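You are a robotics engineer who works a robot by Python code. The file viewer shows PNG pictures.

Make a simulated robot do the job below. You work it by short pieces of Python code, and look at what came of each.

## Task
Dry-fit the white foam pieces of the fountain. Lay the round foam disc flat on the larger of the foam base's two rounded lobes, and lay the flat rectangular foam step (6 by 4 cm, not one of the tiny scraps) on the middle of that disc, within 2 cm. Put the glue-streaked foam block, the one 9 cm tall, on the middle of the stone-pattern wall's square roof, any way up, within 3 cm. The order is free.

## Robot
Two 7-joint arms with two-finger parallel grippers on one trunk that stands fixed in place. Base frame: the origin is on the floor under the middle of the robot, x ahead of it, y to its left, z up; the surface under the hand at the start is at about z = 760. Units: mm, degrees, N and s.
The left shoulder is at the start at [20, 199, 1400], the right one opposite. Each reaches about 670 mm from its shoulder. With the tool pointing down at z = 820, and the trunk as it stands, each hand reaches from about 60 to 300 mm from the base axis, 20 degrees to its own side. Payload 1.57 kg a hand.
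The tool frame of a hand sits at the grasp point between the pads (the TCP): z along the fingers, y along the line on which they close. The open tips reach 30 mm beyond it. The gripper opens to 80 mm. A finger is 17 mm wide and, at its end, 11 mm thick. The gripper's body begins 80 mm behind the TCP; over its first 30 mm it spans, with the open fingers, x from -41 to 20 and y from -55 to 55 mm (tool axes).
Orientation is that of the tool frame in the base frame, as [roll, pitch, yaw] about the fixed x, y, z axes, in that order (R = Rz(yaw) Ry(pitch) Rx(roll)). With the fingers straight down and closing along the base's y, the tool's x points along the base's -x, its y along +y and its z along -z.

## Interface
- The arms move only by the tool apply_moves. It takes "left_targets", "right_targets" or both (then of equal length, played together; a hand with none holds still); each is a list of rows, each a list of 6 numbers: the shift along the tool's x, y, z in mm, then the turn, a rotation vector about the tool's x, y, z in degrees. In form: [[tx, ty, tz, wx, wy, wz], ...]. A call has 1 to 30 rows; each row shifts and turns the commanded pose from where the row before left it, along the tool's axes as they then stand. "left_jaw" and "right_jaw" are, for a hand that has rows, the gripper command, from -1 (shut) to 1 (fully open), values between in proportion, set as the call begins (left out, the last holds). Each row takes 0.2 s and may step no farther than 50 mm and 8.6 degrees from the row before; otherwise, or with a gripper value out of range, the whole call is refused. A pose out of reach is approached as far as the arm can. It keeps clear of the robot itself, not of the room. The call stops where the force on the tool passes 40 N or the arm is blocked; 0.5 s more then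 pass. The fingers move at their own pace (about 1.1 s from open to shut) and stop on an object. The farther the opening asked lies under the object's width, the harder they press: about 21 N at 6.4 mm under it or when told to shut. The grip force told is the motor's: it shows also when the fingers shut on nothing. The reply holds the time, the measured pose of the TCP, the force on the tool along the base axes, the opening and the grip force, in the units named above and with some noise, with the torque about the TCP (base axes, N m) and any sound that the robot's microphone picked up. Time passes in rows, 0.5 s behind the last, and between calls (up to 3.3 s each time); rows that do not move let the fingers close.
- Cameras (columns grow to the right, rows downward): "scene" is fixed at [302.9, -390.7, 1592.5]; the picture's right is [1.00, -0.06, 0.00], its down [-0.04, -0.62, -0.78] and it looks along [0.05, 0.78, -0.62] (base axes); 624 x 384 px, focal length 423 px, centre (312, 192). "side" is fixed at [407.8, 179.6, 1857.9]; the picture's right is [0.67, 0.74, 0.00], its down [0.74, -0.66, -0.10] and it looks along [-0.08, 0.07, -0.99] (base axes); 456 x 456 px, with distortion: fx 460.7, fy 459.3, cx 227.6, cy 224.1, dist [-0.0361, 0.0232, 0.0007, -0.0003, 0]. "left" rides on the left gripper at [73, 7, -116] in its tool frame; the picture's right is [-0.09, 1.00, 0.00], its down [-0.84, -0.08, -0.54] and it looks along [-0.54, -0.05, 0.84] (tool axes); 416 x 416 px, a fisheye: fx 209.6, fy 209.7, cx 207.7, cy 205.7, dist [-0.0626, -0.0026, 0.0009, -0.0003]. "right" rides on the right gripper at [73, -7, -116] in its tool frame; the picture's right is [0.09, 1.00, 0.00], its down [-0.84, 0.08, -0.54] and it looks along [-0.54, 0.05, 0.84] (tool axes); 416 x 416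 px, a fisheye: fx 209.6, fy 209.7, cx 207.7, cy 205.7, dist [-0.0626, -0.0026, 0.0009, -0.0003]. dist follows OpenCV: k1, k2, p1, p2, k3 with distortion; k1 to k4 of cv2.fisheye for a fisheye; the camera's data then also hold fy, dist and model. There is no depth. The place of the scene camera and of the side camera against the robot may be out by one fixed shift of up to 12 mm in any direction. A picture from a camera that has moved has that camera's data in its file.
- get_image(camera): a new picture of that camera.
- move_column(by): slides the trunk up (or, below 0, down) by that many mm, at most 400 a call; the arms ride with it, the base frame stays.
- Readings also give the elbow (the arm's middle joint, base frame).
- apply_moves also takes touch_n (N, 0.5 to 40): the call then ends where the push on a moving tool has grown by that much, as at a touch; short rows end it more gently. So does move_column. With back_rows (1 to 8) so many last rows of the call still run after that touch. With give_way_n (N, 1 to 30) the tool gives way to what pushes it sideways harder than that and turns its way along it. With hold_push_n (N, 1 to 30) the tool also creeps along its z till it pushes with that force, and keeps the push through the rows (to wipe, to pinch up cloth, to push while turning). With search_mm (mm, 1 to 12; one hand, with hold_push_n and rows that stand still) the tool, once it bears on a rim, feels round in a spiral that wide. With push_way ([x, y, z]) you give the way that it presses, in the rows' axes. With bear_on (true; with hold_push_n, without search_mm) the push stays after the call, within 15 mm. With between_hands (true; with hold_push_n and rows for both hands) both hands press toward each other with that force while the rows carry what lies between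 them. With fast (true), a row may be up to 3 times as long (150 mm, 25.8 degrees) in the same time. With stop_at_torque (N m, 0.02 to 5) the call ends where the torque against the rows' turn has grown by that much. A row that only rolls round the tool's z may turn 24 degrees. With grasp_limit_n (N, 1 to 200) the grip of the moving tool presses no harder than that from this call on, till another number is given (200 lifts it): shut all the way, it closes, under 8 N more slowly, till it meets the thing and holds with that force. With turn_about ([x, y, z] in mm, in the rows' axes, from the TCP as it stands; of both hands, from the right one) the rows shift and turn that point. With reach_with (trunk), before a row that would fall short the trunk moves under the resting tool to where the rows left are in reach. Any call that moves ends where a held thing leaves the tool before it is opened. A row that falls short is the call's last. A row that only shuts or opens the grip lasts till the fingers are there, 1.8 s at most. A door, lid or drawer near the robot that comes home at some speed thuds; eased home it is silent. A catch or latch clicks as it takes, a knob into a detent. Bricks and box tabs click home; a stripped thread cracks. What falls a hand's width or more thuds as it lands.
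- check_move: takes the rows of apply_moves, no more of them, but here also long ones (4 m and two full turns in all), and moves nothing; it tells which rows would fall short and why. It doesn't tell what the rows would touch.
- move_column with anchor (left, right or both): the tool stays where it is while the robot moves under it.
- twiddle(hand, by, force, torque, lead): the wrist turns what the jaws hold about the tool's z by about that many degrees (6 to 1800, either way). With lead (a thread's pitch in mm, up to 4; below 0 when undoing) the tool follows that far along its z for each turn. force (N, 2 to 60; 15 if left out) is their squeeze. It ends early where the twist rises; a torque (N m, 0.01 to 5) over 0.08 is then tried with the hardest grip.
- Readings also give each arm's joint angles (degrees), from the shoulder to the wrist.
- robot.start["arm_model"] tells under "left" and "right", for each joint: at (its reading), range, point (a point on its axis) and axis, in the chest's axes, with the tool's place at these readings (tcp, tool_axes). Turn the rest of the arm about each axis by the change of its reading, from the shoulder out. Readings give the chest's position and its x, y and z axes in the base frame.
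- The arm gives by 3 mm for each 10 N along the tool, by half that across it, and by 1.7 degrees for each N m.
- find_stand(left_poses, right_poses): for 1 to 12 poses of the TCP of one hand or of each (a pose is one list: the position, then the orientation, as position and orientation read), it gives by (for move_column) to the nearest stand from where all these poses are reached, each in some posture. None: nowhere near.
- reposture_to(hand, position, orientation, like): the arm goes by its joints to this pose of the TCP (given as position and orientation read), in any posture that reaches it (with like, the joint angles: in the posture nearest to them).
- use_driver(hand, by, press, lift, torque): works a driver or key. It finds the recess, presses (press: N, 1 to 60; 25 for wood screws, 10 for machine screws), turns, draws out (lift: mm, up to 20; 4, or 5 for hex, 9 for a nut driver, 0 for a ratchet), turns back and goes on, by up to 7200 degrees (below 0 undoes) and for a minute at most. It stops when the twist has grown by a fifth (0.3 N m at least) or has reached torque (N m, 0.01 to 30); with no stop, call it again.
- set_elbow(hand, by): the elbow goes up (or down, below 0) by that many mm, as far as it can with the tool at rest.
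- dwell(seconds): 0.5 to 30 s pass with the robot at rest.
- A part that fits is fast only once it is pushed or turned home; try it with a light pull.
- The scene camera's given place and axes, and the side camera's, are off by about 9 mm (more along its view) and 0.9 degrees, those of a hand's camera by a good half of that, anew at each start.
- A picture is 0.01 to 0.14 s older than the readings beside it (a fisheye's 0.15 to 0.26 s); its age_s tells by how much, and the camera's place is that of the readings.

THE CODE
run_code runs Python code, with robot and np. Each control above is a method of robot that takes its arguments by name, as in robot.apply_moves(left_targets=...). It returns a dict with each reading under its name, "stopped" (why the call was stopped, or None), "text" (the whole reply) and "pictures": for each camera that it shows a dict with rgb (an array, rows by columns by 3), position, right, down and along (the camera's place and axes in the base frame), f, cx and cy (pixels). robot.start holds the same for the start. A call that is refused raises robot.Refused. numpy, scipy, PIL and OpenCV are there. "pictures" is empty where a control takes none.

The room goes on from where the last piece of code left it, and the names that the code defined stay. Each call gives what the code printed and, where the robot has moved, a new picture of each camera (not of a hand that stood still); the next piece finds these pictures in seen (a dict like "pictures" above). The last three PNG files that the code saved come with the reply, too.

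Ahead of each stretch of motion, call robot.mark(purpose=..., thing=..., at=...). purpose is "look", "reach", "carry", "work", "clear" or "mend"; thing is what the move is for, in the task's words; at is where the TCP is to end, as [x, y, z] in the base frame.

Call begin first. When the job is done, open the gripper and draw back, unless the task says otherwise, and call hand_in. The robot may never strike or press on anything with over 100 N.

Request:
begin()

```text
The code runs in /workdir/runs/start0.
clock: 0.0
left_position: [313.9, 376.4, 1168.1]
left_orientation: [180.0, 0.0, -179.8]
left_wrist_force: [0.4, 0.4, -0.1]
left_moment: [0.0, 0.0, 0.03]
left_width: 79.6
left_gripper_force: 0.0
left_joint angles: [39.6, 69.3, -31.1, 97.1, 75.3, -101.8, 17.7]
left_elbow: [99.4, 419.9, 1340.3]
right_position: [290.6, 52.3, 1274.2]
right_orientation: [-180.0, -0.1, -180.0]
right_wrist_force: [0.2, -0.3, -0.6]
right_moment: [0.01, 0.01, -0.04]
right_width: 80.0
right_gripper_force: 0.1
right_joint angles: [93.3, -3.8, -73.5, 83.3, -88.6, 106.5, -92.2]
right_elbow: [253.2, -156.3, 1421.9]
trunk travel left (down, up): [-775.0, 465.0]
chest position: [-0.4, -0.6, 1399.8]
chest axes: [[1.0, 0.0004, 0.0], [-0.0004, 1.0, 0.0], [0.0, 0.0, 1.0]]
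at 0 s; pictures: scene, right, left, side
```

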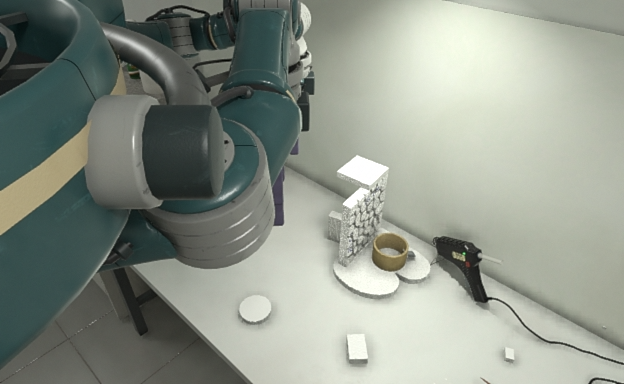

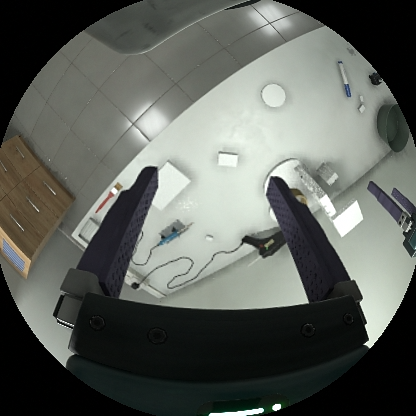

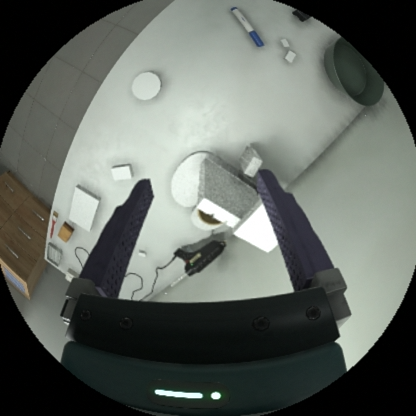

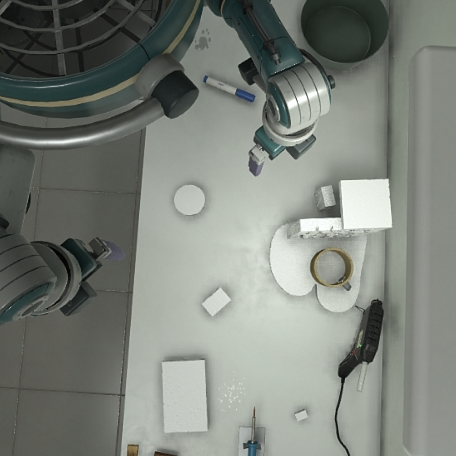

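```python
from PIL import Image
import cv2
S=robot.start
print(S.keys())
P=S['pictures']
for k,v in P.items():
    print(k,{a:(b if a!='rgb' else b.shape) for a,b in v.items()})
print(S['arm_model'])
def crop(p,box,sc,name):
    im=Image.fromarray(np.asarray(p['rgb']).astype(np.uint8)).crop(box)
    im=im.resize((im.width*sc,im.height*sc),Image.BICUBIC); im.save(name)
crop(P['scene'],(300,140,460,310),6,'a.png')
crop(P['side'],(255,165,405,325),6,'b.png')
crop(P['left'],(155,125,305,275),6,'c.png')
```

```text
dict_keys(['stopped', 'text', 'clock', 'left_position', 'left_orientation', 'left_wrist_force', 'left_moment', 'left_width', 'left_gripper_force', 'left_joint angles', 'left_elbow', 'right_position', 'right_orientation', 'right_wrist_force', 'right_moment', 'right_width', 'right_gripper_force', 'right_joint angles', 'right_elbow', 'trunk travel left (down, up)', 'chest position', 'chest axes', 'pictures', 'arm_model'])
scene {'position': array([ 302.9, -390.7, 1592.5]), 'right': array([ 0.9979, -0.0647,  0.    ]), 'down': array([-0.0403, -0.621 , -0.7828]), 'along': array([ 0.0506,  0.7812, -0.6223]), 'f': 422.6, 'cx': 312.0, 'cy': 192.0, 'age_s': 0.061, 'rgb': (384, 624, 3)}
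right {'position': array([ 216.3,   45.3, 1391.8]), 'right': array([-0.0942,  0.9956, -0.0012]), 'down': array([0.8366, 0.0798, 0.5419]), 'along': array([ 0.5396,  0.05  , -0.8405]), 'f': 209.6, 'cx': 207.7, 'cy': 205.7, 'fy': 209.7, 'dist': array([-0.0626, -0.0026,  0.0009, -0.0003]), 'model': 'fisheye', 'age_s': 0.216, 'rgb': (416, 416, 3)}
left {'position': array([ 241.3,  383.2, 1285.4]), 'right': array([ 8.960e-02,  9.959e-01, -5.000e-04]), 'down': array([ 0.8361, -0.0749,  0.5434]), 'along': array([ 0.5411, -0.0491, -0.8396]), 'f': 209.6, 'cx': 207.7, 'cy': 205.7, 'fy': 209.7, 'dist': array([-0.0626, -0.0026,  0.0009, -0.0003]), 'model': 'fisheye', 'age_s': 0.245, 'rgb': (416, 416, 3)}
side {'position': array([ 407.8,  179.6, 1857.9]), 'right': array([0.6673, 0.7448, 0.    ]), 'down': array([ 0.7409, -0.6638, -0.1026]), 'along': array([-0.0764,  0.0684, -0.9947]), 'f': 460.7, 'cx': 227.6, 'cy': 224.1, 'fy': 459.3, 'dist': array([-0.0361,  0.0232,  0.0007, -0.0003,  0.    ]), 'model': 'radial', 'age_s': 0.063, 'rgb': (456, 456, 3)}
{'left': {'at': [39.57, 69.34, -31.07, 97.11, 75.26, -101.81, 17.72], 'range': [[-66.0, 170.0], [-23.0, 147.0], [-147.0, 147.0], [2.0, 144.0], [-164.0, 164.0], [-115.0, 115.0], [-172.0, 172.0]], 'point': [[20.0, 137.8, 0.0], [20.0, 198.9, 0.0], [36.1, 266.1, -19.5], [99.1, 418.0, -60.5], [174.0, 420.8, -52.5], [314.0, 376.3, -21.6], [314.1, 376.3, -76.6]], 'axis': [[0.0, -1.0, 0.0], [0.7709, 0.0, 0.637], [-0.2247, -0.9357, 0.2719], [0.1128, -0.3022, -0.9466], [-0.9326, 0.2964, -0.2057], [-0.3027, -0.9531, -0.0007], [-0.0012, -0.0003, 1.0]], 'slides': [False, False, False, False, False, False, False], 'tcp': [314.3, 376.4, -231.6], 'tool_axes': [[-1.0, -0.0017, -0.0012], [-0.0017, 1.0, 0.0003], [0.0012, 0.0003, -1.0]]}, 'right': {'at': [93.27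, -3.79, -73.51, 83.31, -88.56, 106.54, -92.25], 'range': [[-66.0, 170.0], [-23.0, 147.0], [-147.0, 147.0], [2.0, 144.0], [-164.0, 164.0], [-115.0, 115.0], [-172.0, 172.0]], 'point': [[20.0, -137.8, 0.0], [20.0, -198.9, 0.0], [91.5, -194.2, 4.1], [256.2, -158.1, 20.9], [285.0, -91.6, 41.7], [290.6, 52.2, 84.4], [290.6, 52.2, 29.4]], 'axis': [[0.0, -1.0, 0.0], [0.057, 0.0, -0.9984], [0.9962, 0.0661, 0.0569], [-0.036, -0.2833, 0.9584], [0.0372, 0.9579, 0.2846], [-0.9992, 0.0388, 0.0001], [-0.0002, 0.0, -1.0]], 'slides': [False, False, False, False, False, False, False], 'tcp': [290.6, 52.2, -125.6], 'tool_axes': [[-1.0, -0.0004, 0.0002], [-0.0004, 1.0, 0.0], [-0.0002, 0.0, -1.0]]}}
at 0 s; pictures: a.png, b.png, c.png
```

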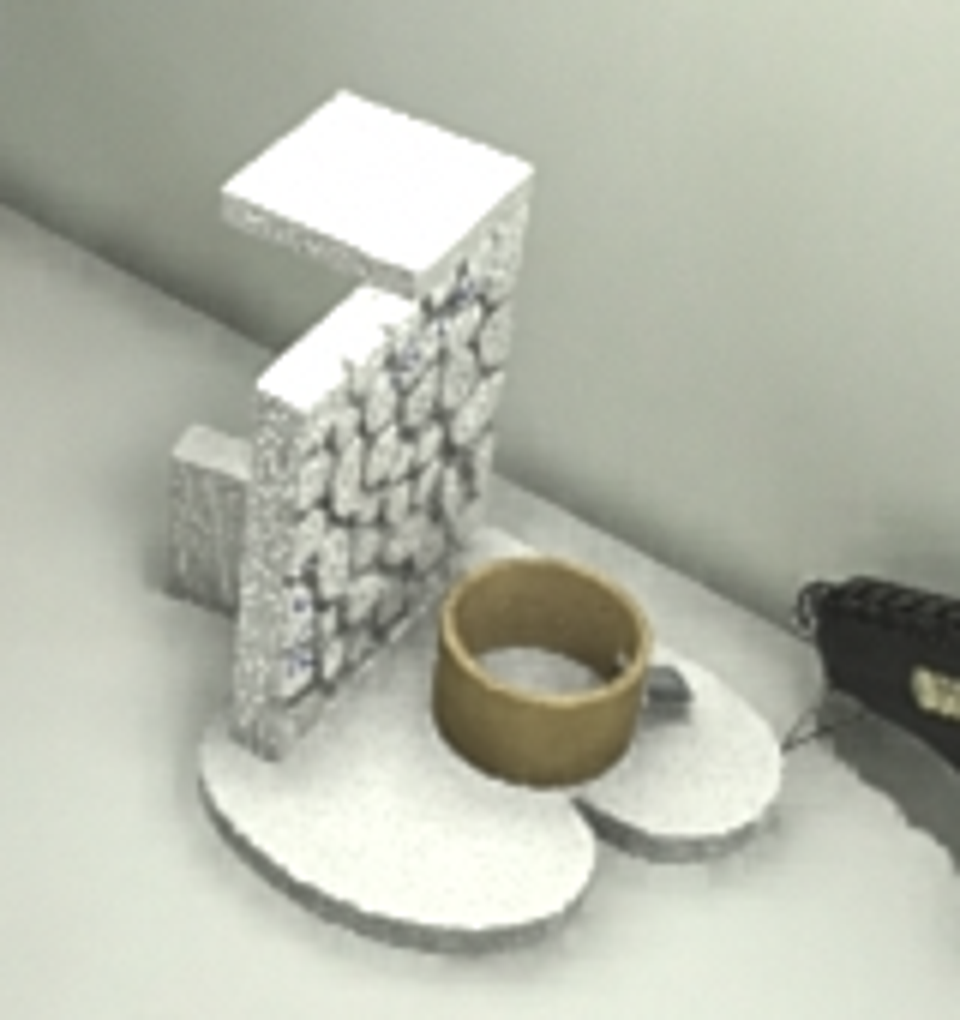

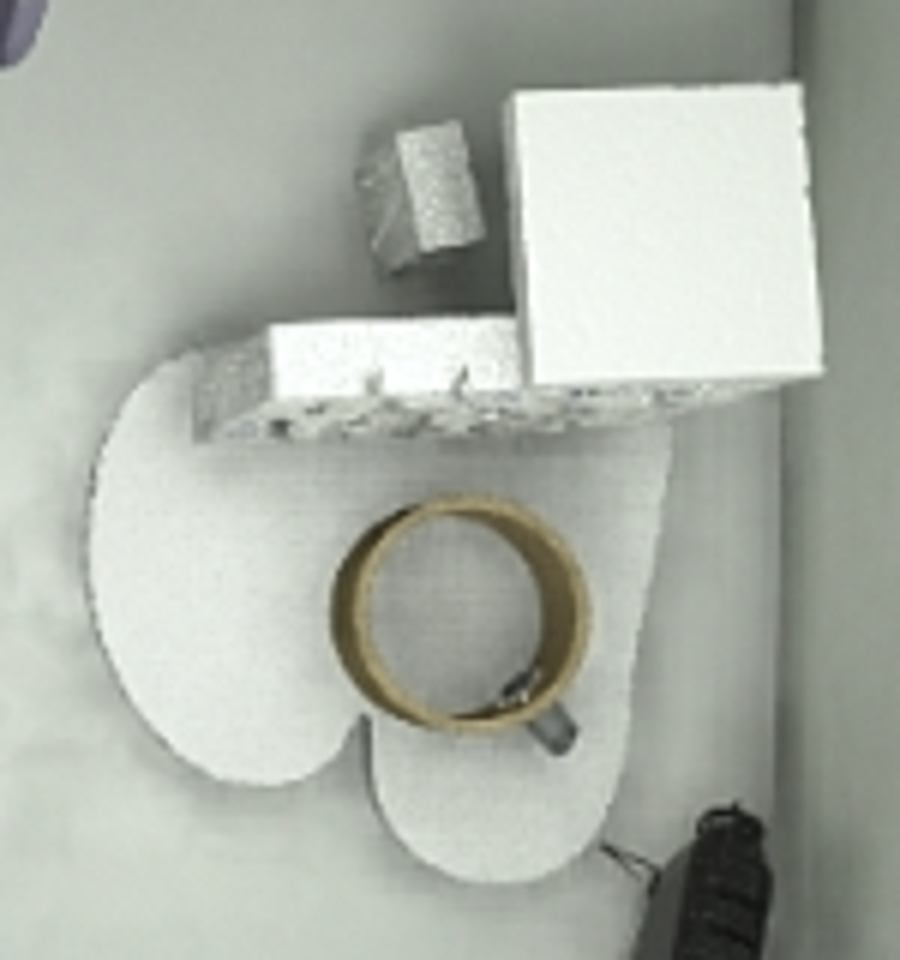

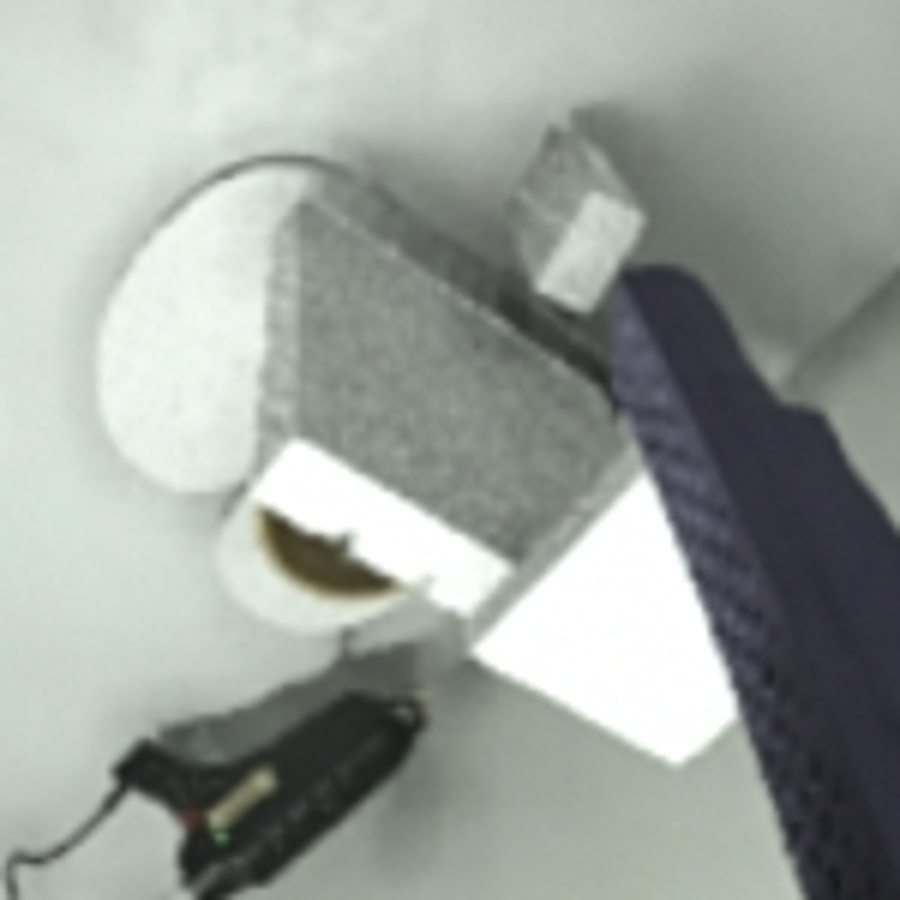

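```python
from scipy.spatial.transform import Rotation as Rot
from scipy.optimize import least_squares
def getp(cam):
    r=robot.get_image(camera=cam)
    return r['pictures'][cam]
def avg(cam,n=6):
    ps=[getp(cam) for _ in range(n)]
    p=dict(ps[-1]); p['rgb']=np.mean([np.asarray(q['rgb'],float) for q in ps],0)
    for k in ['position','right','down','along']:
        p[k]=np.mean([q[k] for q in ps],0)
    return p
A={c:avg(c) for c in ['scene','side','left','right']}
def crop(p,box,sc,name,gamma=1.0,grid=10):
    from PIL import ImageDraw
    a=np.clip(np.asarray(p['rgb'],float)/255,0,1)**gamma*255
    im=Image.fromarray(a.astype(np.uint8)).crop(box)
    im=im.resize((im.width*sc,im.height*sc),Image.LANCZOS)
    d=ImageDraw.Draw(im)
    if grid:
        for x in range((box[0]//grid+1)*grid,box[2],grid):
            X=(x+0.5-box[0])*sc; d.line([(X,0),(X,8)],fill=(255,0,0)); d.text((X-8,10),str(x),fill=(255,0,0))
        for y in range((box[1]//grid+1)*grid,box[3],grid):
            Y=(y+0.5-box[1])*sc; d.line([(0,Y),(8,Y)],fill=(255,0,0)); d.text((10,Y-5),str(y),fill=(255,0,0))
    if name: im.save(name)
    return im
crop(A['scene'],(225,280,385,380),6,'a.png',2)
crop(A['side'],(160,175,250,325),7,'b.png',2)
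crop(A['left'],(95,60,185,190),7,'c.png',2)
print(robot.get_image(camera='side')['text'])
```

```text
taken
at 0 s; pictures: a.png, b.png, c.png
```

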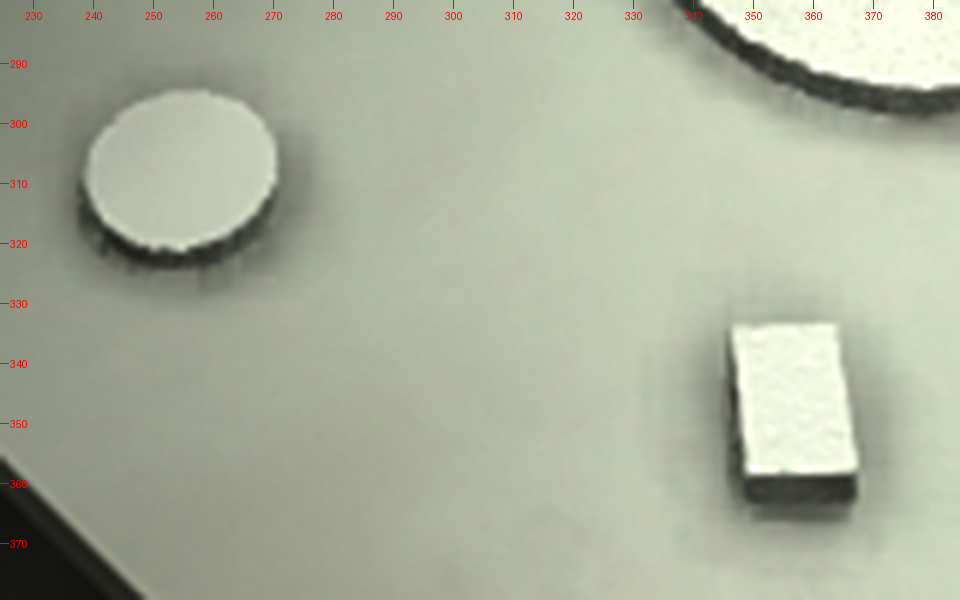

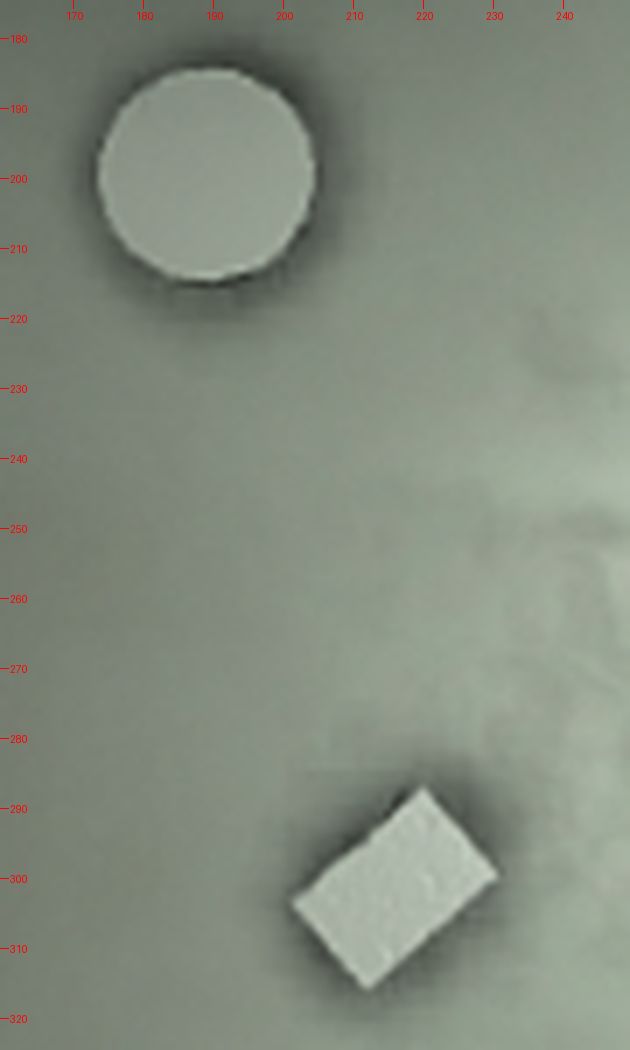

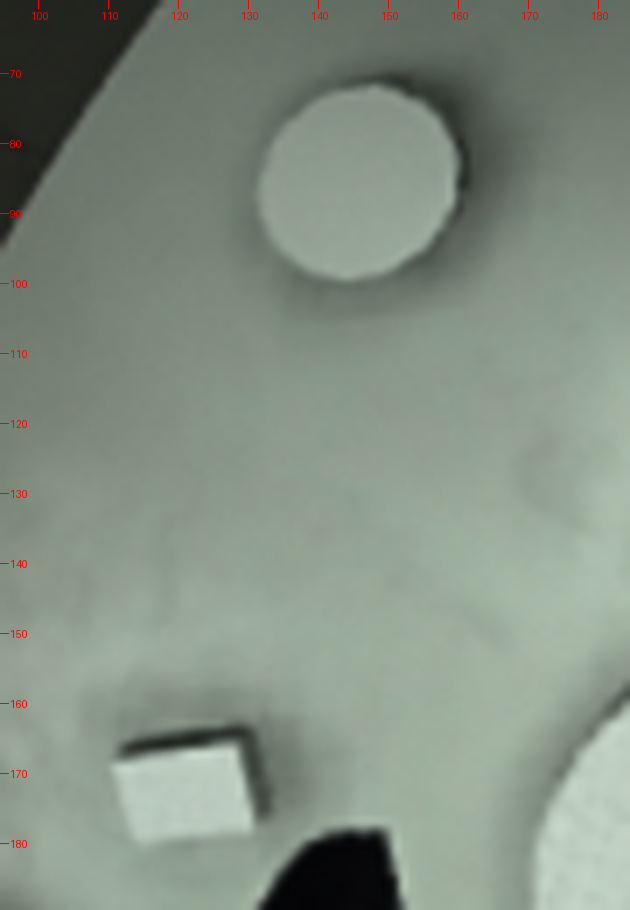

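```python
crop(A['scene'],(315,145,440,305),7,'a.png',1.5)
crop(A['side'],(262,170,402,320),7,'b.png',1.3)
crop(A['left'],(165,135,290,260),8,'c.png',1.3)
```

```text
at 0 s; pictures: a.png, b.png, c.png
```

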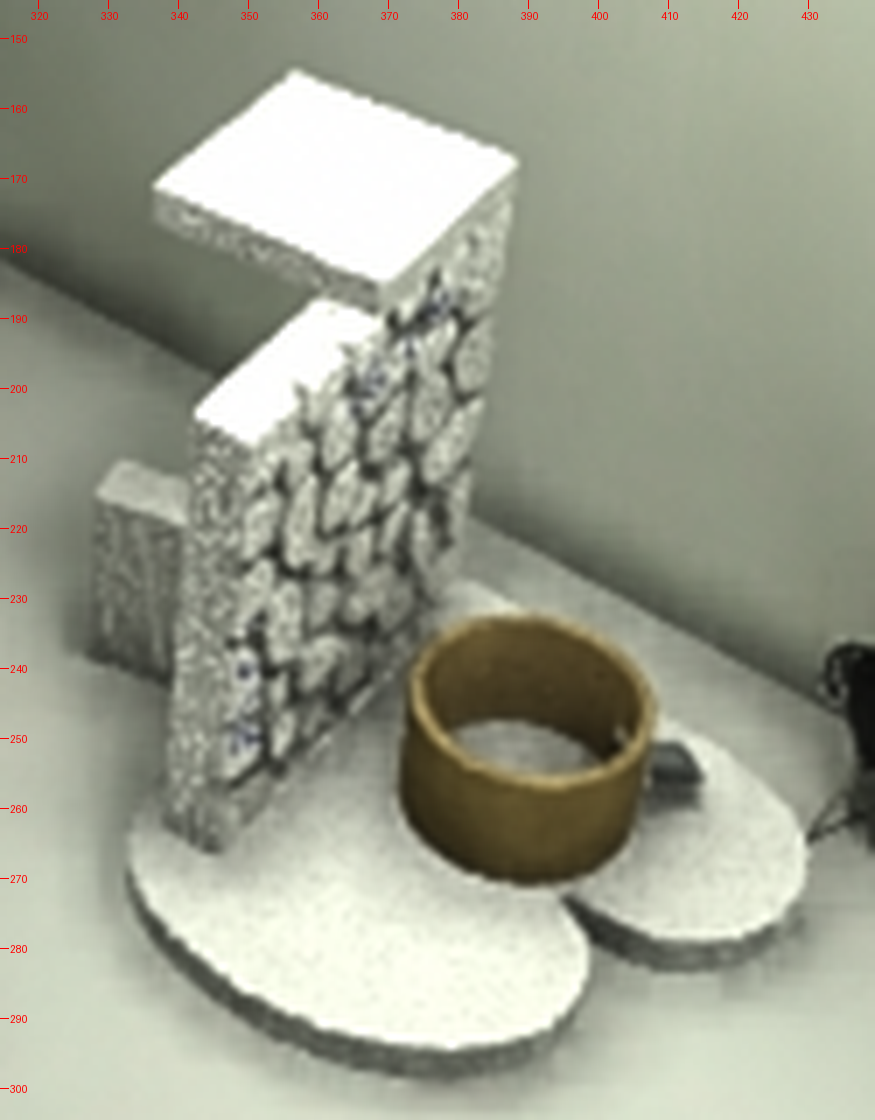

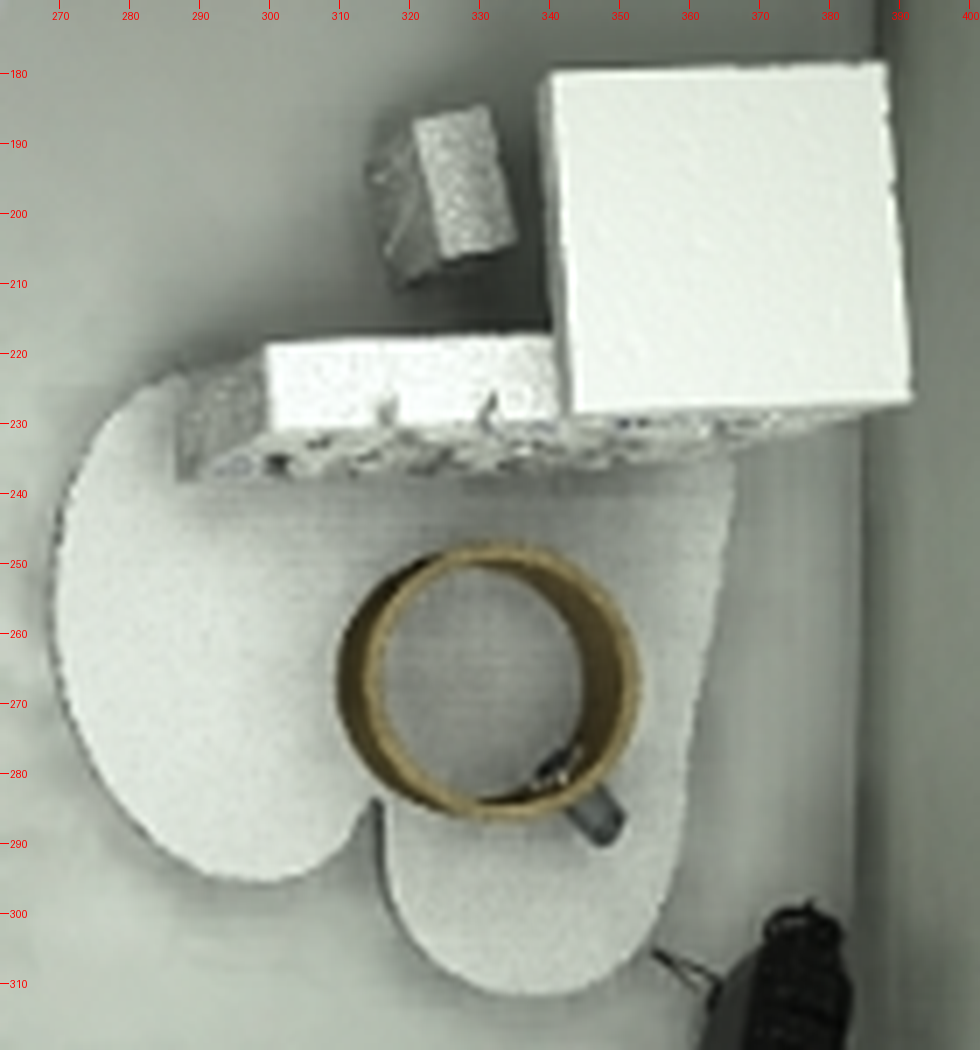

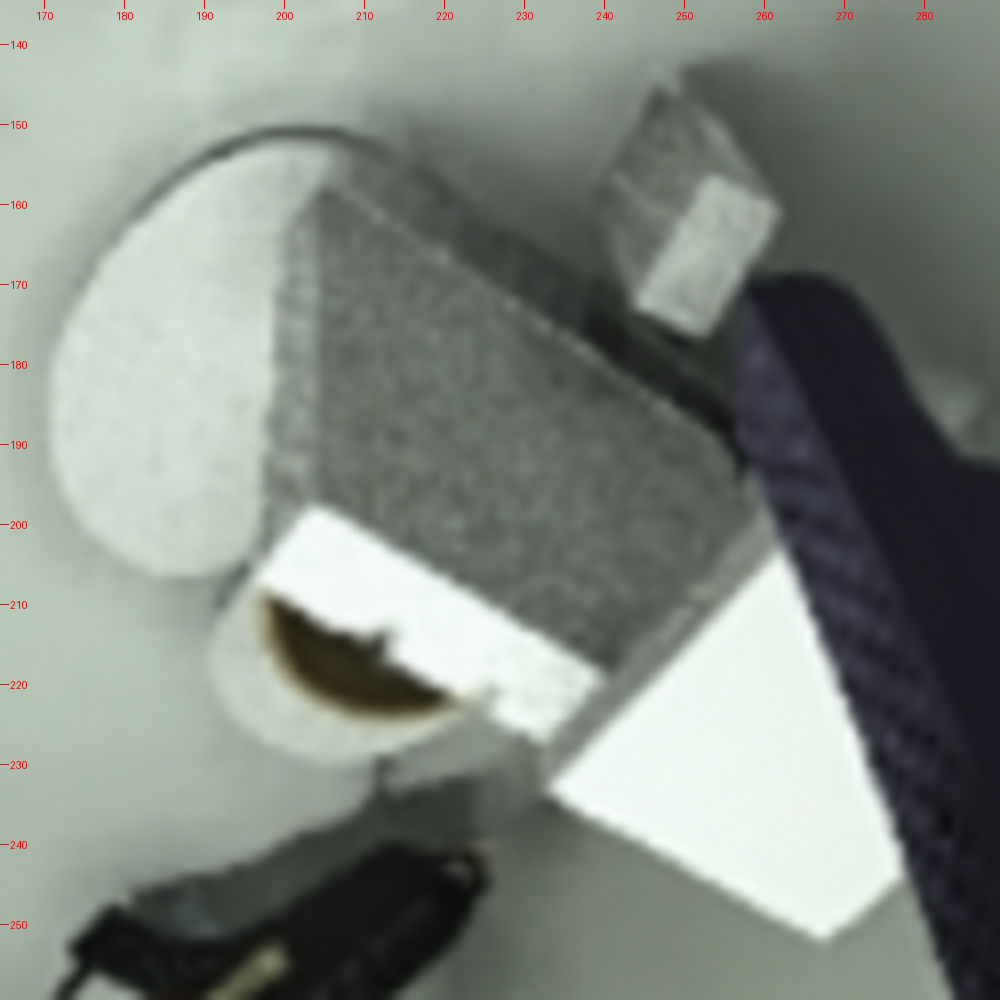

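```python
crop(A['right'],(205,70,305,180),8,'a.png',2)
crop(A['right'],(255,145,375,255),8,'b.png',1.5)
```

```text
at 0 s; pictures: a.png, b.png
```

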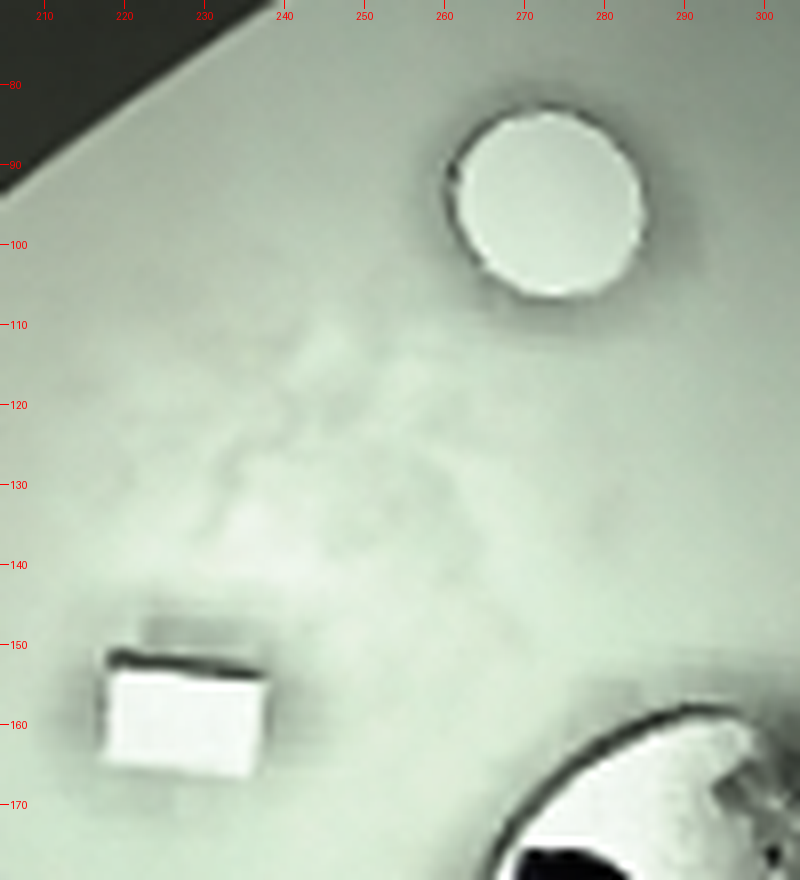

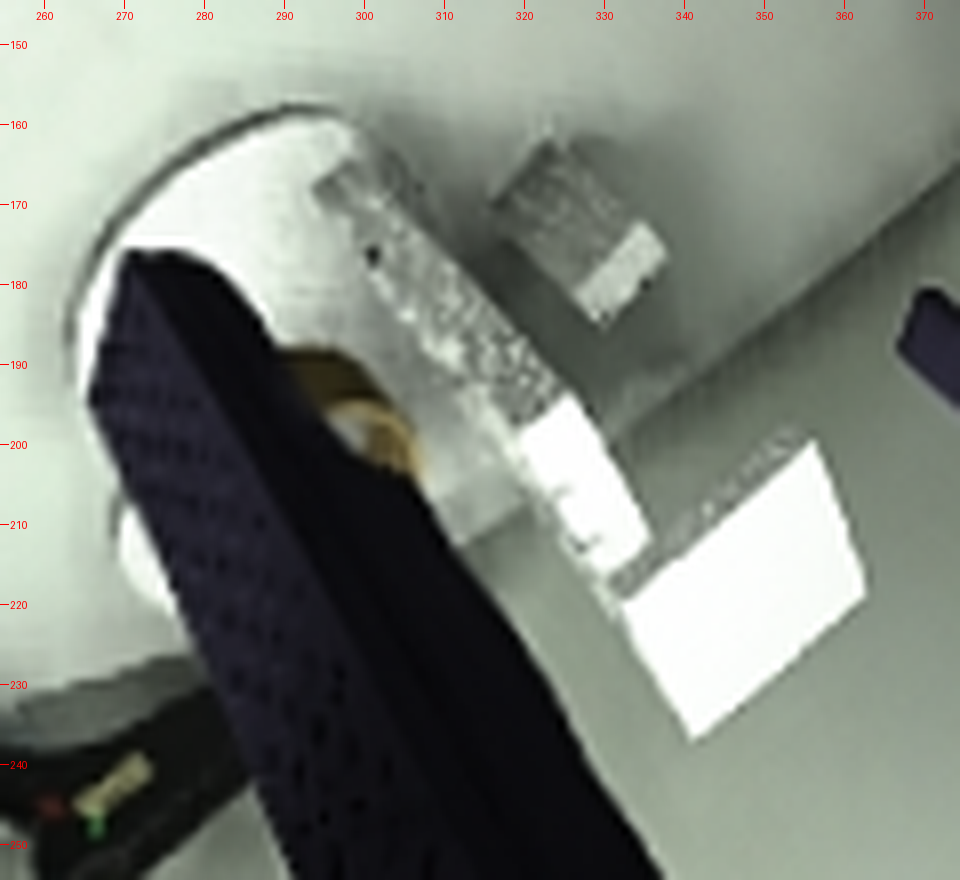

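```python
def Rcam(p): return np.array([p['right'],p['down'],p['along']],float)
def proj(p,X,corr=None):
    X=np.atleast_2d(np.asarray(X,float)); R=Rcam(p); c=np.array(p['position'],float)
    Y=(X-c)@R.T
    if corr is not None:
        Y=Rot.from_rotvec(np.radians(corr[3:])).apply(Y-corr[:3])
    f=p['f']; fy=p.get('fy',f)
    m=p.get('model')
    if m=='fisheye':
        r=np.hypot(Y[:,0],Y[:,1]); th=np.arctan2(r,Y[:,2]); k=p['dist']
        td=th*(1+k[0]*th**2+k[1]*th**4+k[2]*th**6+k[3]*th**8)
        x=Y[:,0]/r*td; y=Y[:,1]/r*td
    else:
        x=Y[:,0]/Y[:,2]; y=Y[:,1]/Y[:,2]
        if m=='radial':
            k1,k2,p1,p2,k3=p['dist']; r2=x*x+y*y; g=1+k1*r2+k2*r2*r2+k3*r2**3
            x,y=x*g+2*p1*x*y+p2*(r2+2*x*x), y*g+p1*(r2+2*y*y)+2*p2*x*y
    return np.stack([f*x+p['cx'],fy*y+p['cy']],1)
def onz(p,uv,z,corr=None):
    r=least_squares(lambda q:(proj(p,[q[0],q[1],z],corr)[0]-uv),[350,250]); return np.array([*r.x,z])
def px(o,sc,X,Y): return np.array([o[0]+X/sc-0.5,o[1]+Y/sc-0.5])
obs=[]
def add(pic,cam,o,sc,d):
    for k,(X,Y) in d.items(): obs.append((pic,cam,k,px(o,sc,X,Y)))
add(A['scene'],'scene',(225,280),6,dict(D=(181.5,170),S1=(731,324),S2=(836,323),S3=(858,472),S4=(747,474)))
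add(A['side'],'side',(160,175),7,dict(D=(207,174),S1=(423,787),S2=(498,875),S3=(367,990),S4=(292,904)))
add(A['left'],'left',(95,60),7,dict(D=(359,182),S1=(238,742),S2=(255,830),S3=(135,843),S4=(112,762)))
add(A['right'],'right',(205,70),8,dict(D=(550,204),S1=(266,681),S2=(252,778),S3=(105,762),S4=(110,668)))
add(A['side'],'side',(262,170),7,dict(R1=(552,73),R2=(886,63),R3=(912,399),R4=(573,412),W1=(266,344),W2=(271,430),B1=(413,120),B2=(486,107),B3=(517,240),B4=(442,260),W0=(180,482)))
add(A['scene'],'scene',(315,145),7,dict(R1=(152,185),R2=(294,68),R3=(520,161),R4=(385,285),W1=(193,412),W2=(252,445),B1=(95,493),B2=(124,460),W0=(215,853)))
add(A['left'],'left',(165,135),8,dict(R4=(548,791),R3=(824,942),W1=(314,503),W2=(254,578),B1=(712,174),B2=(781,210),B3=(704,338),B4=(634,304)))
add(A['right'],'right',(255,145),8,dict(R4=(623,605),R1=(815,440),R2=(867,594),R3=(695,742),W1=(568,393),W2=(519,432),B1=(643,221),B2=(668,254),B3=(603,325),B4=(575,293),W0=(313,187)))
cams=['scene','side','left','right']
def BA(obs,extra=None):
    names=sorted({o[2] for o in obs})
    def unpack(x):
        return {c:x[6*i:6*i+6] for i,c in enumerate(cams)},{n:x[24+3*i:27+3*i] for i,n in enumerate(names)}
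    def res(x):
        C,Pt=unpack(x); r=[]
        for pic,cam,k,uv in obs: r+=list((proj(pic,Pt[k],C[cam])[0]-uv)/0.4)
        for c in cams:
            s=[8,8,10,.6,.6,.6] if c in('scene','side') else [3,3,4,.35,.35,.35]
            r+=list(C[c]/s)
        if extra: r+=list(extra(C,Pt))
        return np.array(r)
    x0=np.concatenate([np.zeros(24),np.tile([400,300,850.],len(names))])
    r=least_squares(res,x0); C,Pt=unpack(r.x)
    cov=np.linalg.inv(r.jac.T@r.jac); sd=unpack(np.sqrt(np.diag(cov)))
    print('cost',r.cost,len(r.fun)-len(r.x))
    return C,Pt,sd
np.set_printoptions(precision=1,suppress=True,linewidth=150)
C,Pt,sd=BA(obs)
for c in cams: print(c,np.round(C[c],2))
for k in Pt: print(k,Pt[k],sd[1][k])
for g in 'SRB':
    print(g,[round(np.linalg.norm(Pt[g+str(i+1)]-Pt[g+str((i+1)%4+1)]),1) for i in range(4)],np.mean([Pt[g+str(i+1)] for i in range(4)],0))
```

```text
cost 17.50979441964313 70
scene [  2.2 -10.    2.8  -0.6   0.4   0.8]
side [ 0.9 -8.3 -9.3 -0.3  0.  -0. ]
left [-0.8 -1.8 -1.6  0.1 -0.   0.1]
right [-1.5  1.   4.7 -0.2  0.3 -0.6]
B1 [396.7 469.2 856. ] [3.6 4.1 6.6]
B2 [409.3 489.8 854.4] [3.7 4.3 6.7]
B3 [447.1 467.5 854.4] [3.9 4.1 6.8]
B4 [435.6 446.4 853.5] [3.8 3.9 6.7]
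D [209.3 235.  780. ] [3.2 3.1 6.8]
R1 [ 412.9  465.9 1001.6] [3.4 3.8 5. ]
R2 [ 472.4  535.5 1003.8] [3.9 4.4 5.3]
R3 [ 544.6  476.5 1001.5] [4.2 3.9 5. ]
R4 [ 485.3  405.9 1001.1] [3.7 3.3 4.8]
S1 [413.3 151.8 787.7] [3.6 3.1 6.8]
S2 [451.7 150.6 788.5] [3.8 3.1 6.8]
S3 [451.1  93.2 786.3] [3.9 3.2 6.9]
S4 [413.   93.2 787.3] [3.6 3.2 6.8]
W0 [433.3 345.3 788.3] [3.8 3.6 7.2]
W1 [416.3 359.7 984.9] [3.3 3.  4.8]
W2 [434.3 345.  983.4] [3.4 3.  4.8]
S [np.float64(38.4), np.float64(57.5), np.float64(38.1), np.float64(58.6)] [432.3 122.2 787.5]
R [np.float64(91.5), np.float64(93.3), np.float64(92.2), np.float64(94.1)] [ 478.8  470.9 1002. ]
B [np.float64(24.2), np.float64(43.9), np.float64(24.0), np.float64(45.1)] [422.2 468.2 854.6]
at 0 s; pictures: none, as the robot has not moved
```

```python
from PIL import ImageDraw
def ortho(p,z,corr,xr,yr,sc=3,name=None,gamma=1.5,grid=20):
    xs=np.arange(xr[0],xr[1],1/sc); ys=np.arange(yr[1],yr[0],-1/sc)
    X,Y=np.meshgrid(xs,ys); uv=proj(p,np.stack([X.ravel(),Y.ravel(),np.full(X.size,z)],1),corr).astype(np.float32)
    im=cv2.remap(np.asarray(p['rgb'],np.float32),uv[:,0].reshape(X.shape),uv[:,1].reshape(X.shape),cv2.INTER_CUBIC)
    im=Image.fromarray((np.clip(im/255,0,1)**gamma*255).astype(np.uint8)); d=ImageDraw.Draw(im)
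    for x in range(int(np.ceil(xr[0]/grid))*grid,xr[1],grid):
        d.text(((x-xr[0])*sc-8,2),str(x),fill=(255,0,0))
        for y in range(int(np.ceil(yr[0]/grid))*grid,yr[1],grid):
            a,b=(x-xr[0])*sc,(yr[1]-y)*sc; d.ellipse([a-1,b-1,a+1,b+1],fill=(255,0,0))
    for y in range(int(np.ceil(yr[0]/grid))*grid,yr[1],grid): d.text((2,(yr[1]-y)*sc-5),str(y),fill=(255,0,0))
    if name: im.save(name)
    return im
ortho(A['side'],785,C['side'],(360,700),(220,560),3,'a.png')
for uv in [px((160,175),7,98,174),px((160,175),7,316,174),px((160,175),7,207,67),px((160,175),7,207,281)]:
    q=onz(A['side'],uv,780,C['side']); print(q,np.linalg.norm(q-Pt['D']))
crop(A['side'],(200,0,360,190),5,'b.png',0.8)
crop(A['side'],(0,210,140,340),6,'c.png',0.8)
```

```text
[184.  207.3 780. ] 37.476696740275756
[233.8 262.8 780. ] 37.00172630579155
[180.9 259.6 780. ] 37.544721802462114
[236.7 210.6 780. ] 36.65121196264506
at 0 s; pictures: a.png, b.png, c.png
```

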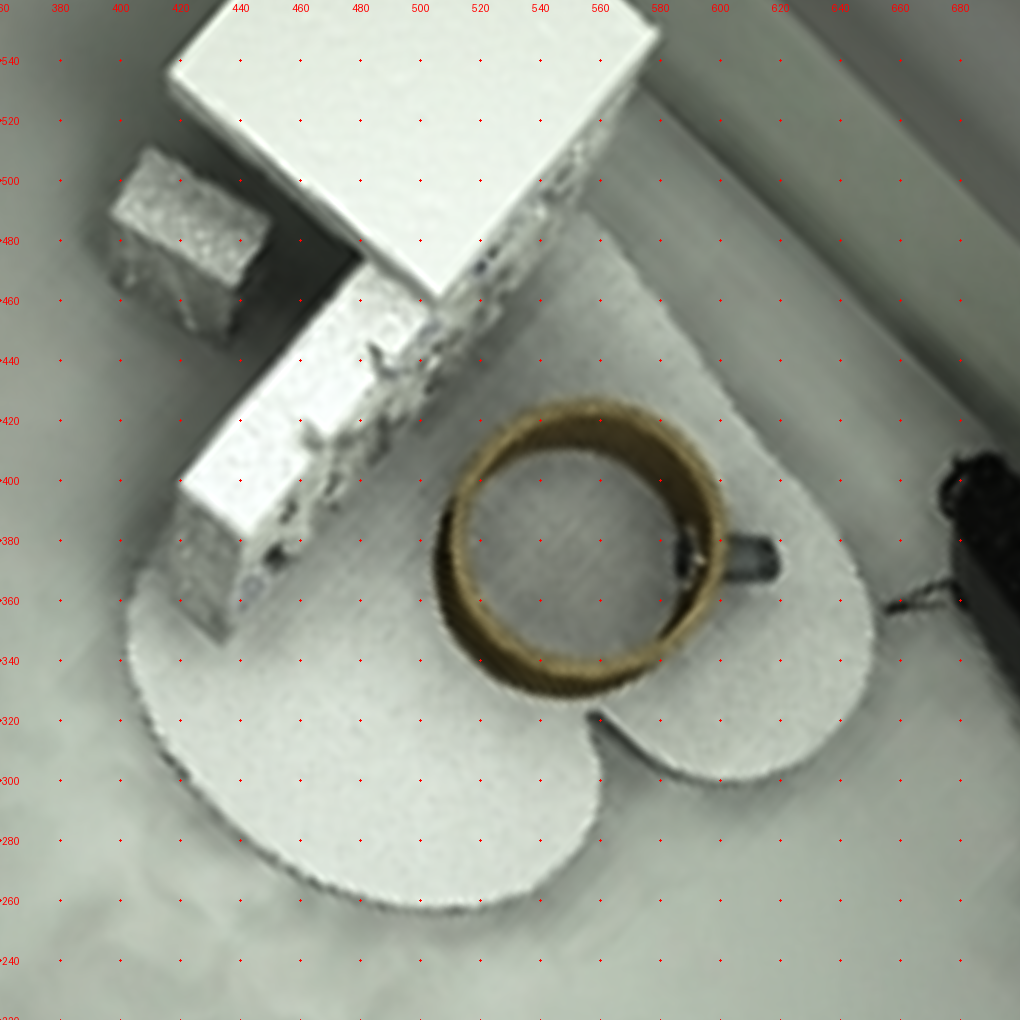

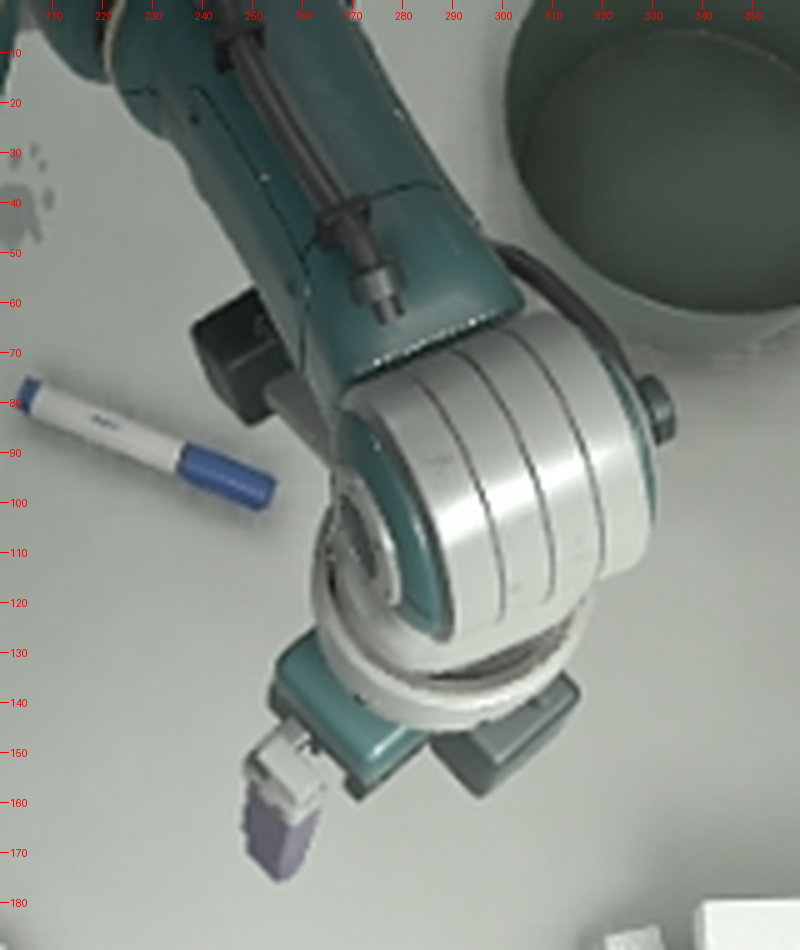

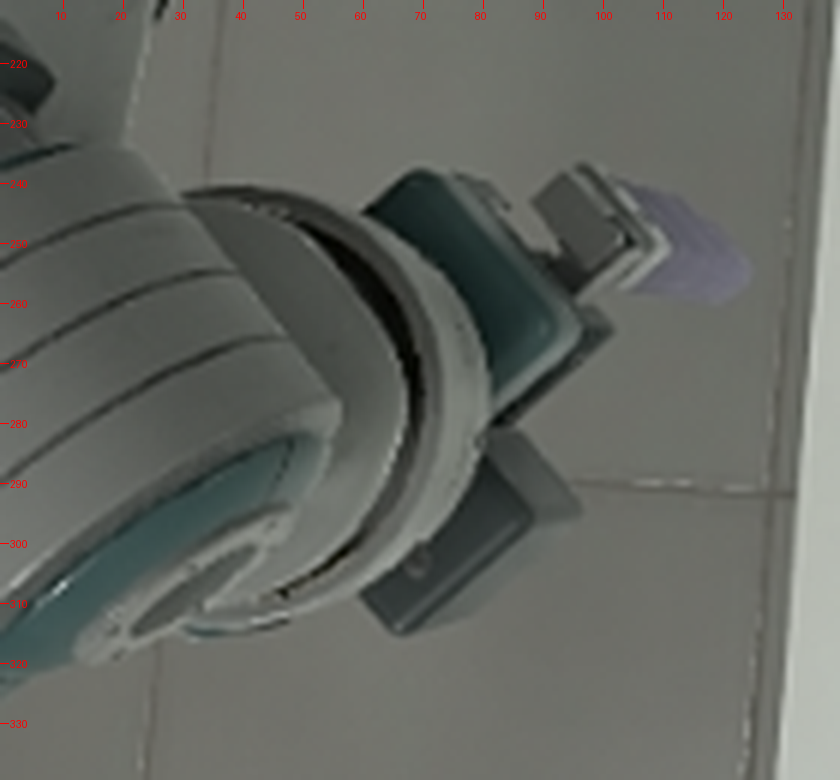

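```python
R0=Rot.from_matrix(np.diag([-1.,1,-1]))
def Ro(az,tilt): return Rot.from_euler('z',az,degrees=True)*Rot.from_euler('y',-tilt,degrees=True)*R0
def pose(p,R): return [float(v) for v in list(p)+list(R.as_euler('xyz',degrees=True))]
def back(p,R,d): return np.array(p,float)-R.apply([0,0,d])
cand={}
for t in (15,20):
    for az in (0,30): cand[f'disc{az}_{t}']=pose(back([209,235,770],Ro(az,t),27),Ro(az,t))
    cand[f'step_{t}']=pose(back([432,122,772],Ro(0,t),27),Ro(0,t))
    for az in (50,70): cand[f'lobe{az}_{t}']=pose(back([488,302,790],Ro(az,t),27),Ro(az,t))
for t in (45,55,65):
    cand[f'block{t}']=pose(back([422,468,825],Ro(-30,t),12),Ro(-30,t))
    cand[f'roof{t}']=pose(back([479,471,1063],Ro(15,t),12),Ro(15,t))
for k,v in cand.items():
    r=robot.find_stand(left_poses=[v]); print(k,r['text'])
print(robot.find_stand(left_poses=[cand[k] for k in ['disc0_20','step_20','lobe70_20','block45','roof45']]))
```

```text
disc0_15 by: -100.0
disc30_15 by: -100.0
step_15 by: -300.0
lobe50_15 by: -400.0
lobe70_15 by: None
disc0_20 by: -100.0
disc30_20 by: -100.0
step_20 by: -300.0
lobe50_20 by: -400.0
lobe70_20 by: None
block45 by: -400.0
roof45 by: -200.0
block55 by: -400.0
roof55 by: -200.0
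block65 by: -500.0
roof65 by: -100.0
{'stopped': None, 'text': 'by: None', 'by': None, 'pictures': {}}
at 0 s; pictures: scene, side
```

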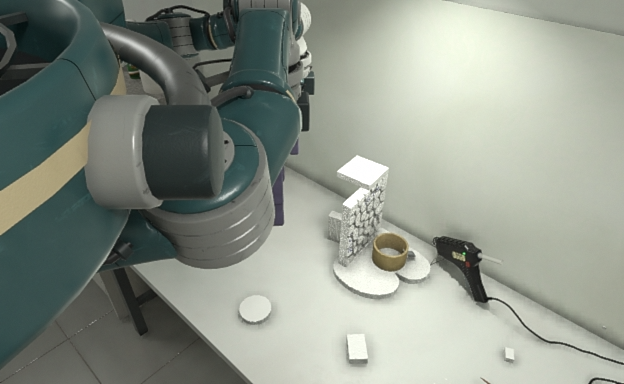

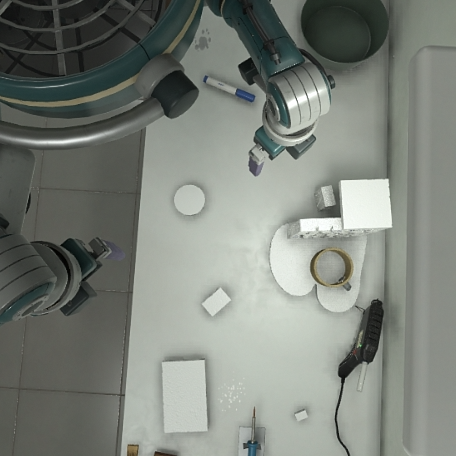

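```python
AM=S['arm_model']
def fk(q,h='left'):
    m=AM[h]; R=np.eye(3); t=np.zeros(3); pts=[]
    for i in range(7):
        p=np.array(m['point'][i]); pts.append(R@p+t)
        Ri=Rot.from_rotvec(np.array(m['axis'][i])*np.radians(q[i]-m['at'][i])).as_matrix()
        t=R@(p-Ri@p)+t; R=R@Ri
    return R@np.array(m['tcp'])+t, R@np.array(m['tool_axes']).T, np.array(pts)
for e in (2,10,20,30,40,50,60,90,120,144):
    q=list(AM['left']['at']); q[3]=e; pts=fk(q)[2]; print(e,round(np.linalg.norm(pts[5]-pts[1])))
def wd(ps,H):
    w=back(ps[:3],Rot.from_euler('xyz',ps[3:],degrees=True),210); return w,round(np.linalg.norm(w-[20,199,H]))
cand={}
for t in (20,25,30):
    for az in (-30,0): cand[f'disc{az}_{t}']=pose(back([209,235,770],Ro(az,t),27),Ro(az,t))
    cand[f'step_{t}']=pose(back([432,122,772],Ro(0,t),27),Ro(0,t))
    for az in (40,50,60): cand[f'lobe{az}_{t}']=pose(back([488,302,790],Ro(az,t),27),Ro(az,t))
for t in (40,45,55):
    for az in (-30,-20): cand[f'block{az}_{t}']=pose(back([422,468,825],Ro(az,t),15),Ro(az,t))
    cand[f'roof{t}']=pose(back([479,471,1063],Ro(15,t),15),Ro(15,t))
for k,v in cand.items():
    r=robot.find_stand(left_poses=[v]); print(k,r['text'],wd(v,1100)[0],[wd(v,H)[1] for H in (1000,1050,1100,1150)])
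for ks in (['disc0_25','step_25','lobe50_25'],['disc-30_25','step_25','lobe50_25'],['disc0_20','lobe50_20'],['disc0_25','block-30_45'],['lobe50_25','block-30_45','roof45','step_25']):
    print(ks,robot.find_stand(left_poses=[cand[k] for k in ks])['text'])
```

```text
2 461
10 463
20 462
30 458
40 450
50 439
60 425
90 363
120 276
144 193
disc-30_20 by: -100.0 [138.8 275.5 992.7] [142, 152, 177, 211]
disc0_20 by: -100.0 [127.9 235.  992.7] [114, 127, 156, 194]
step_20 by: -300.0 [350.9 122.  994.7] [340, 344, 356, 374]
lobe40_20 by: -400.0 [ 425.9  249.9 1012.7] [409, 411, 418, 432]
lobe50_20 by: -400.0 [ 435.9  239.9 1012.7] [418, 420, 427, 440]
lobe60_20 by: -400.0 [ 447.5  231.8 1012.7] [429, 430, 438, 450]
disc-30_25 by: -100.0 [122.3 285.1 984.8] [135, 149, 176, 213]
disc0_25 by: -100.0 [108.8 235.  984.8] [97, 116, 150, 191]
step_25 by: -500.0 [331.8 122.  986.8] [321, 327, 341, 360]
lobe40_25 by: -400.0 [ 411.3  237.6 1004.8] [393, 396, 405, 419]
lobe50_25 by: -400.0 [ 423.6  225.3 1004.8] [405, 407, 416, 430]
lobe60_25 by: -400.0 [ 437.9  215.3 1004.8] [418, 421, 429, 443]
disc-30_30 by: -100.0 [106.4 294.3 975.2] [131, 149, 179, 217]
disc0_30 by: -100.0 [ 90.5 235.  975.2] [83, 109, 148, 192]
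step_30 by: -200.0 [313.5 122.  977.2] [304, 312, 327, 349]
lobe40_30 by: -400.0 [397.2 225.8 995.2] [378, 382, 392, 409]
lobe50_30 by: -400.0 [411.8 211.2 995.2] [392, 396, 406, 421]
lobe60_30 by: -400.0 [428.7 199.4 995.2] [409, 412, 422, 437]
block-30_40 by: -400.0 [296.7 540.3 997.4] [439, 443, 451, 465]
block-20_40 by: -400.0 [286.1 517.5 997.4] [415, 418, 428, 442]
roof40 by: -100.0 [ 339.3  433.6 1235.4] [461, 437, 419, 405]
block-30_45 by: -400.0 [284.2 547.5 984.1] [438, 442, 452, 468]
block-20_45 by: -400.0 [272.5 522.4 984.1] [411, 416, 426, 443]
roof45 by: -200.0 [ 325.3  429.8 1222.1] [443, 420, 402, 389]
block-30_55 by: -400.0 [262.4 560.2 954.1] [437, 445, 459, 477]
block-20_55 by: -400.0 [248.8 531.  954.1] [406, 414, 429, 448]
roof55 by: -200.0 [ 301.   423.3 1192.1] [408, 387, 371, 362]
['disc0_25', 'step_25', 'lobe50_25'] by: None
['disc-30_25', 'step_25', 'lobe50_25'] by: None
['disc0_20', 'lobe50_20'] by: None
['disc0_25', 'block-30_45'] by: None
['lobe50_25', 'block-30_45', 'roof45', 'step_25'] by: None
at 0 s; pictures: scene, side
```

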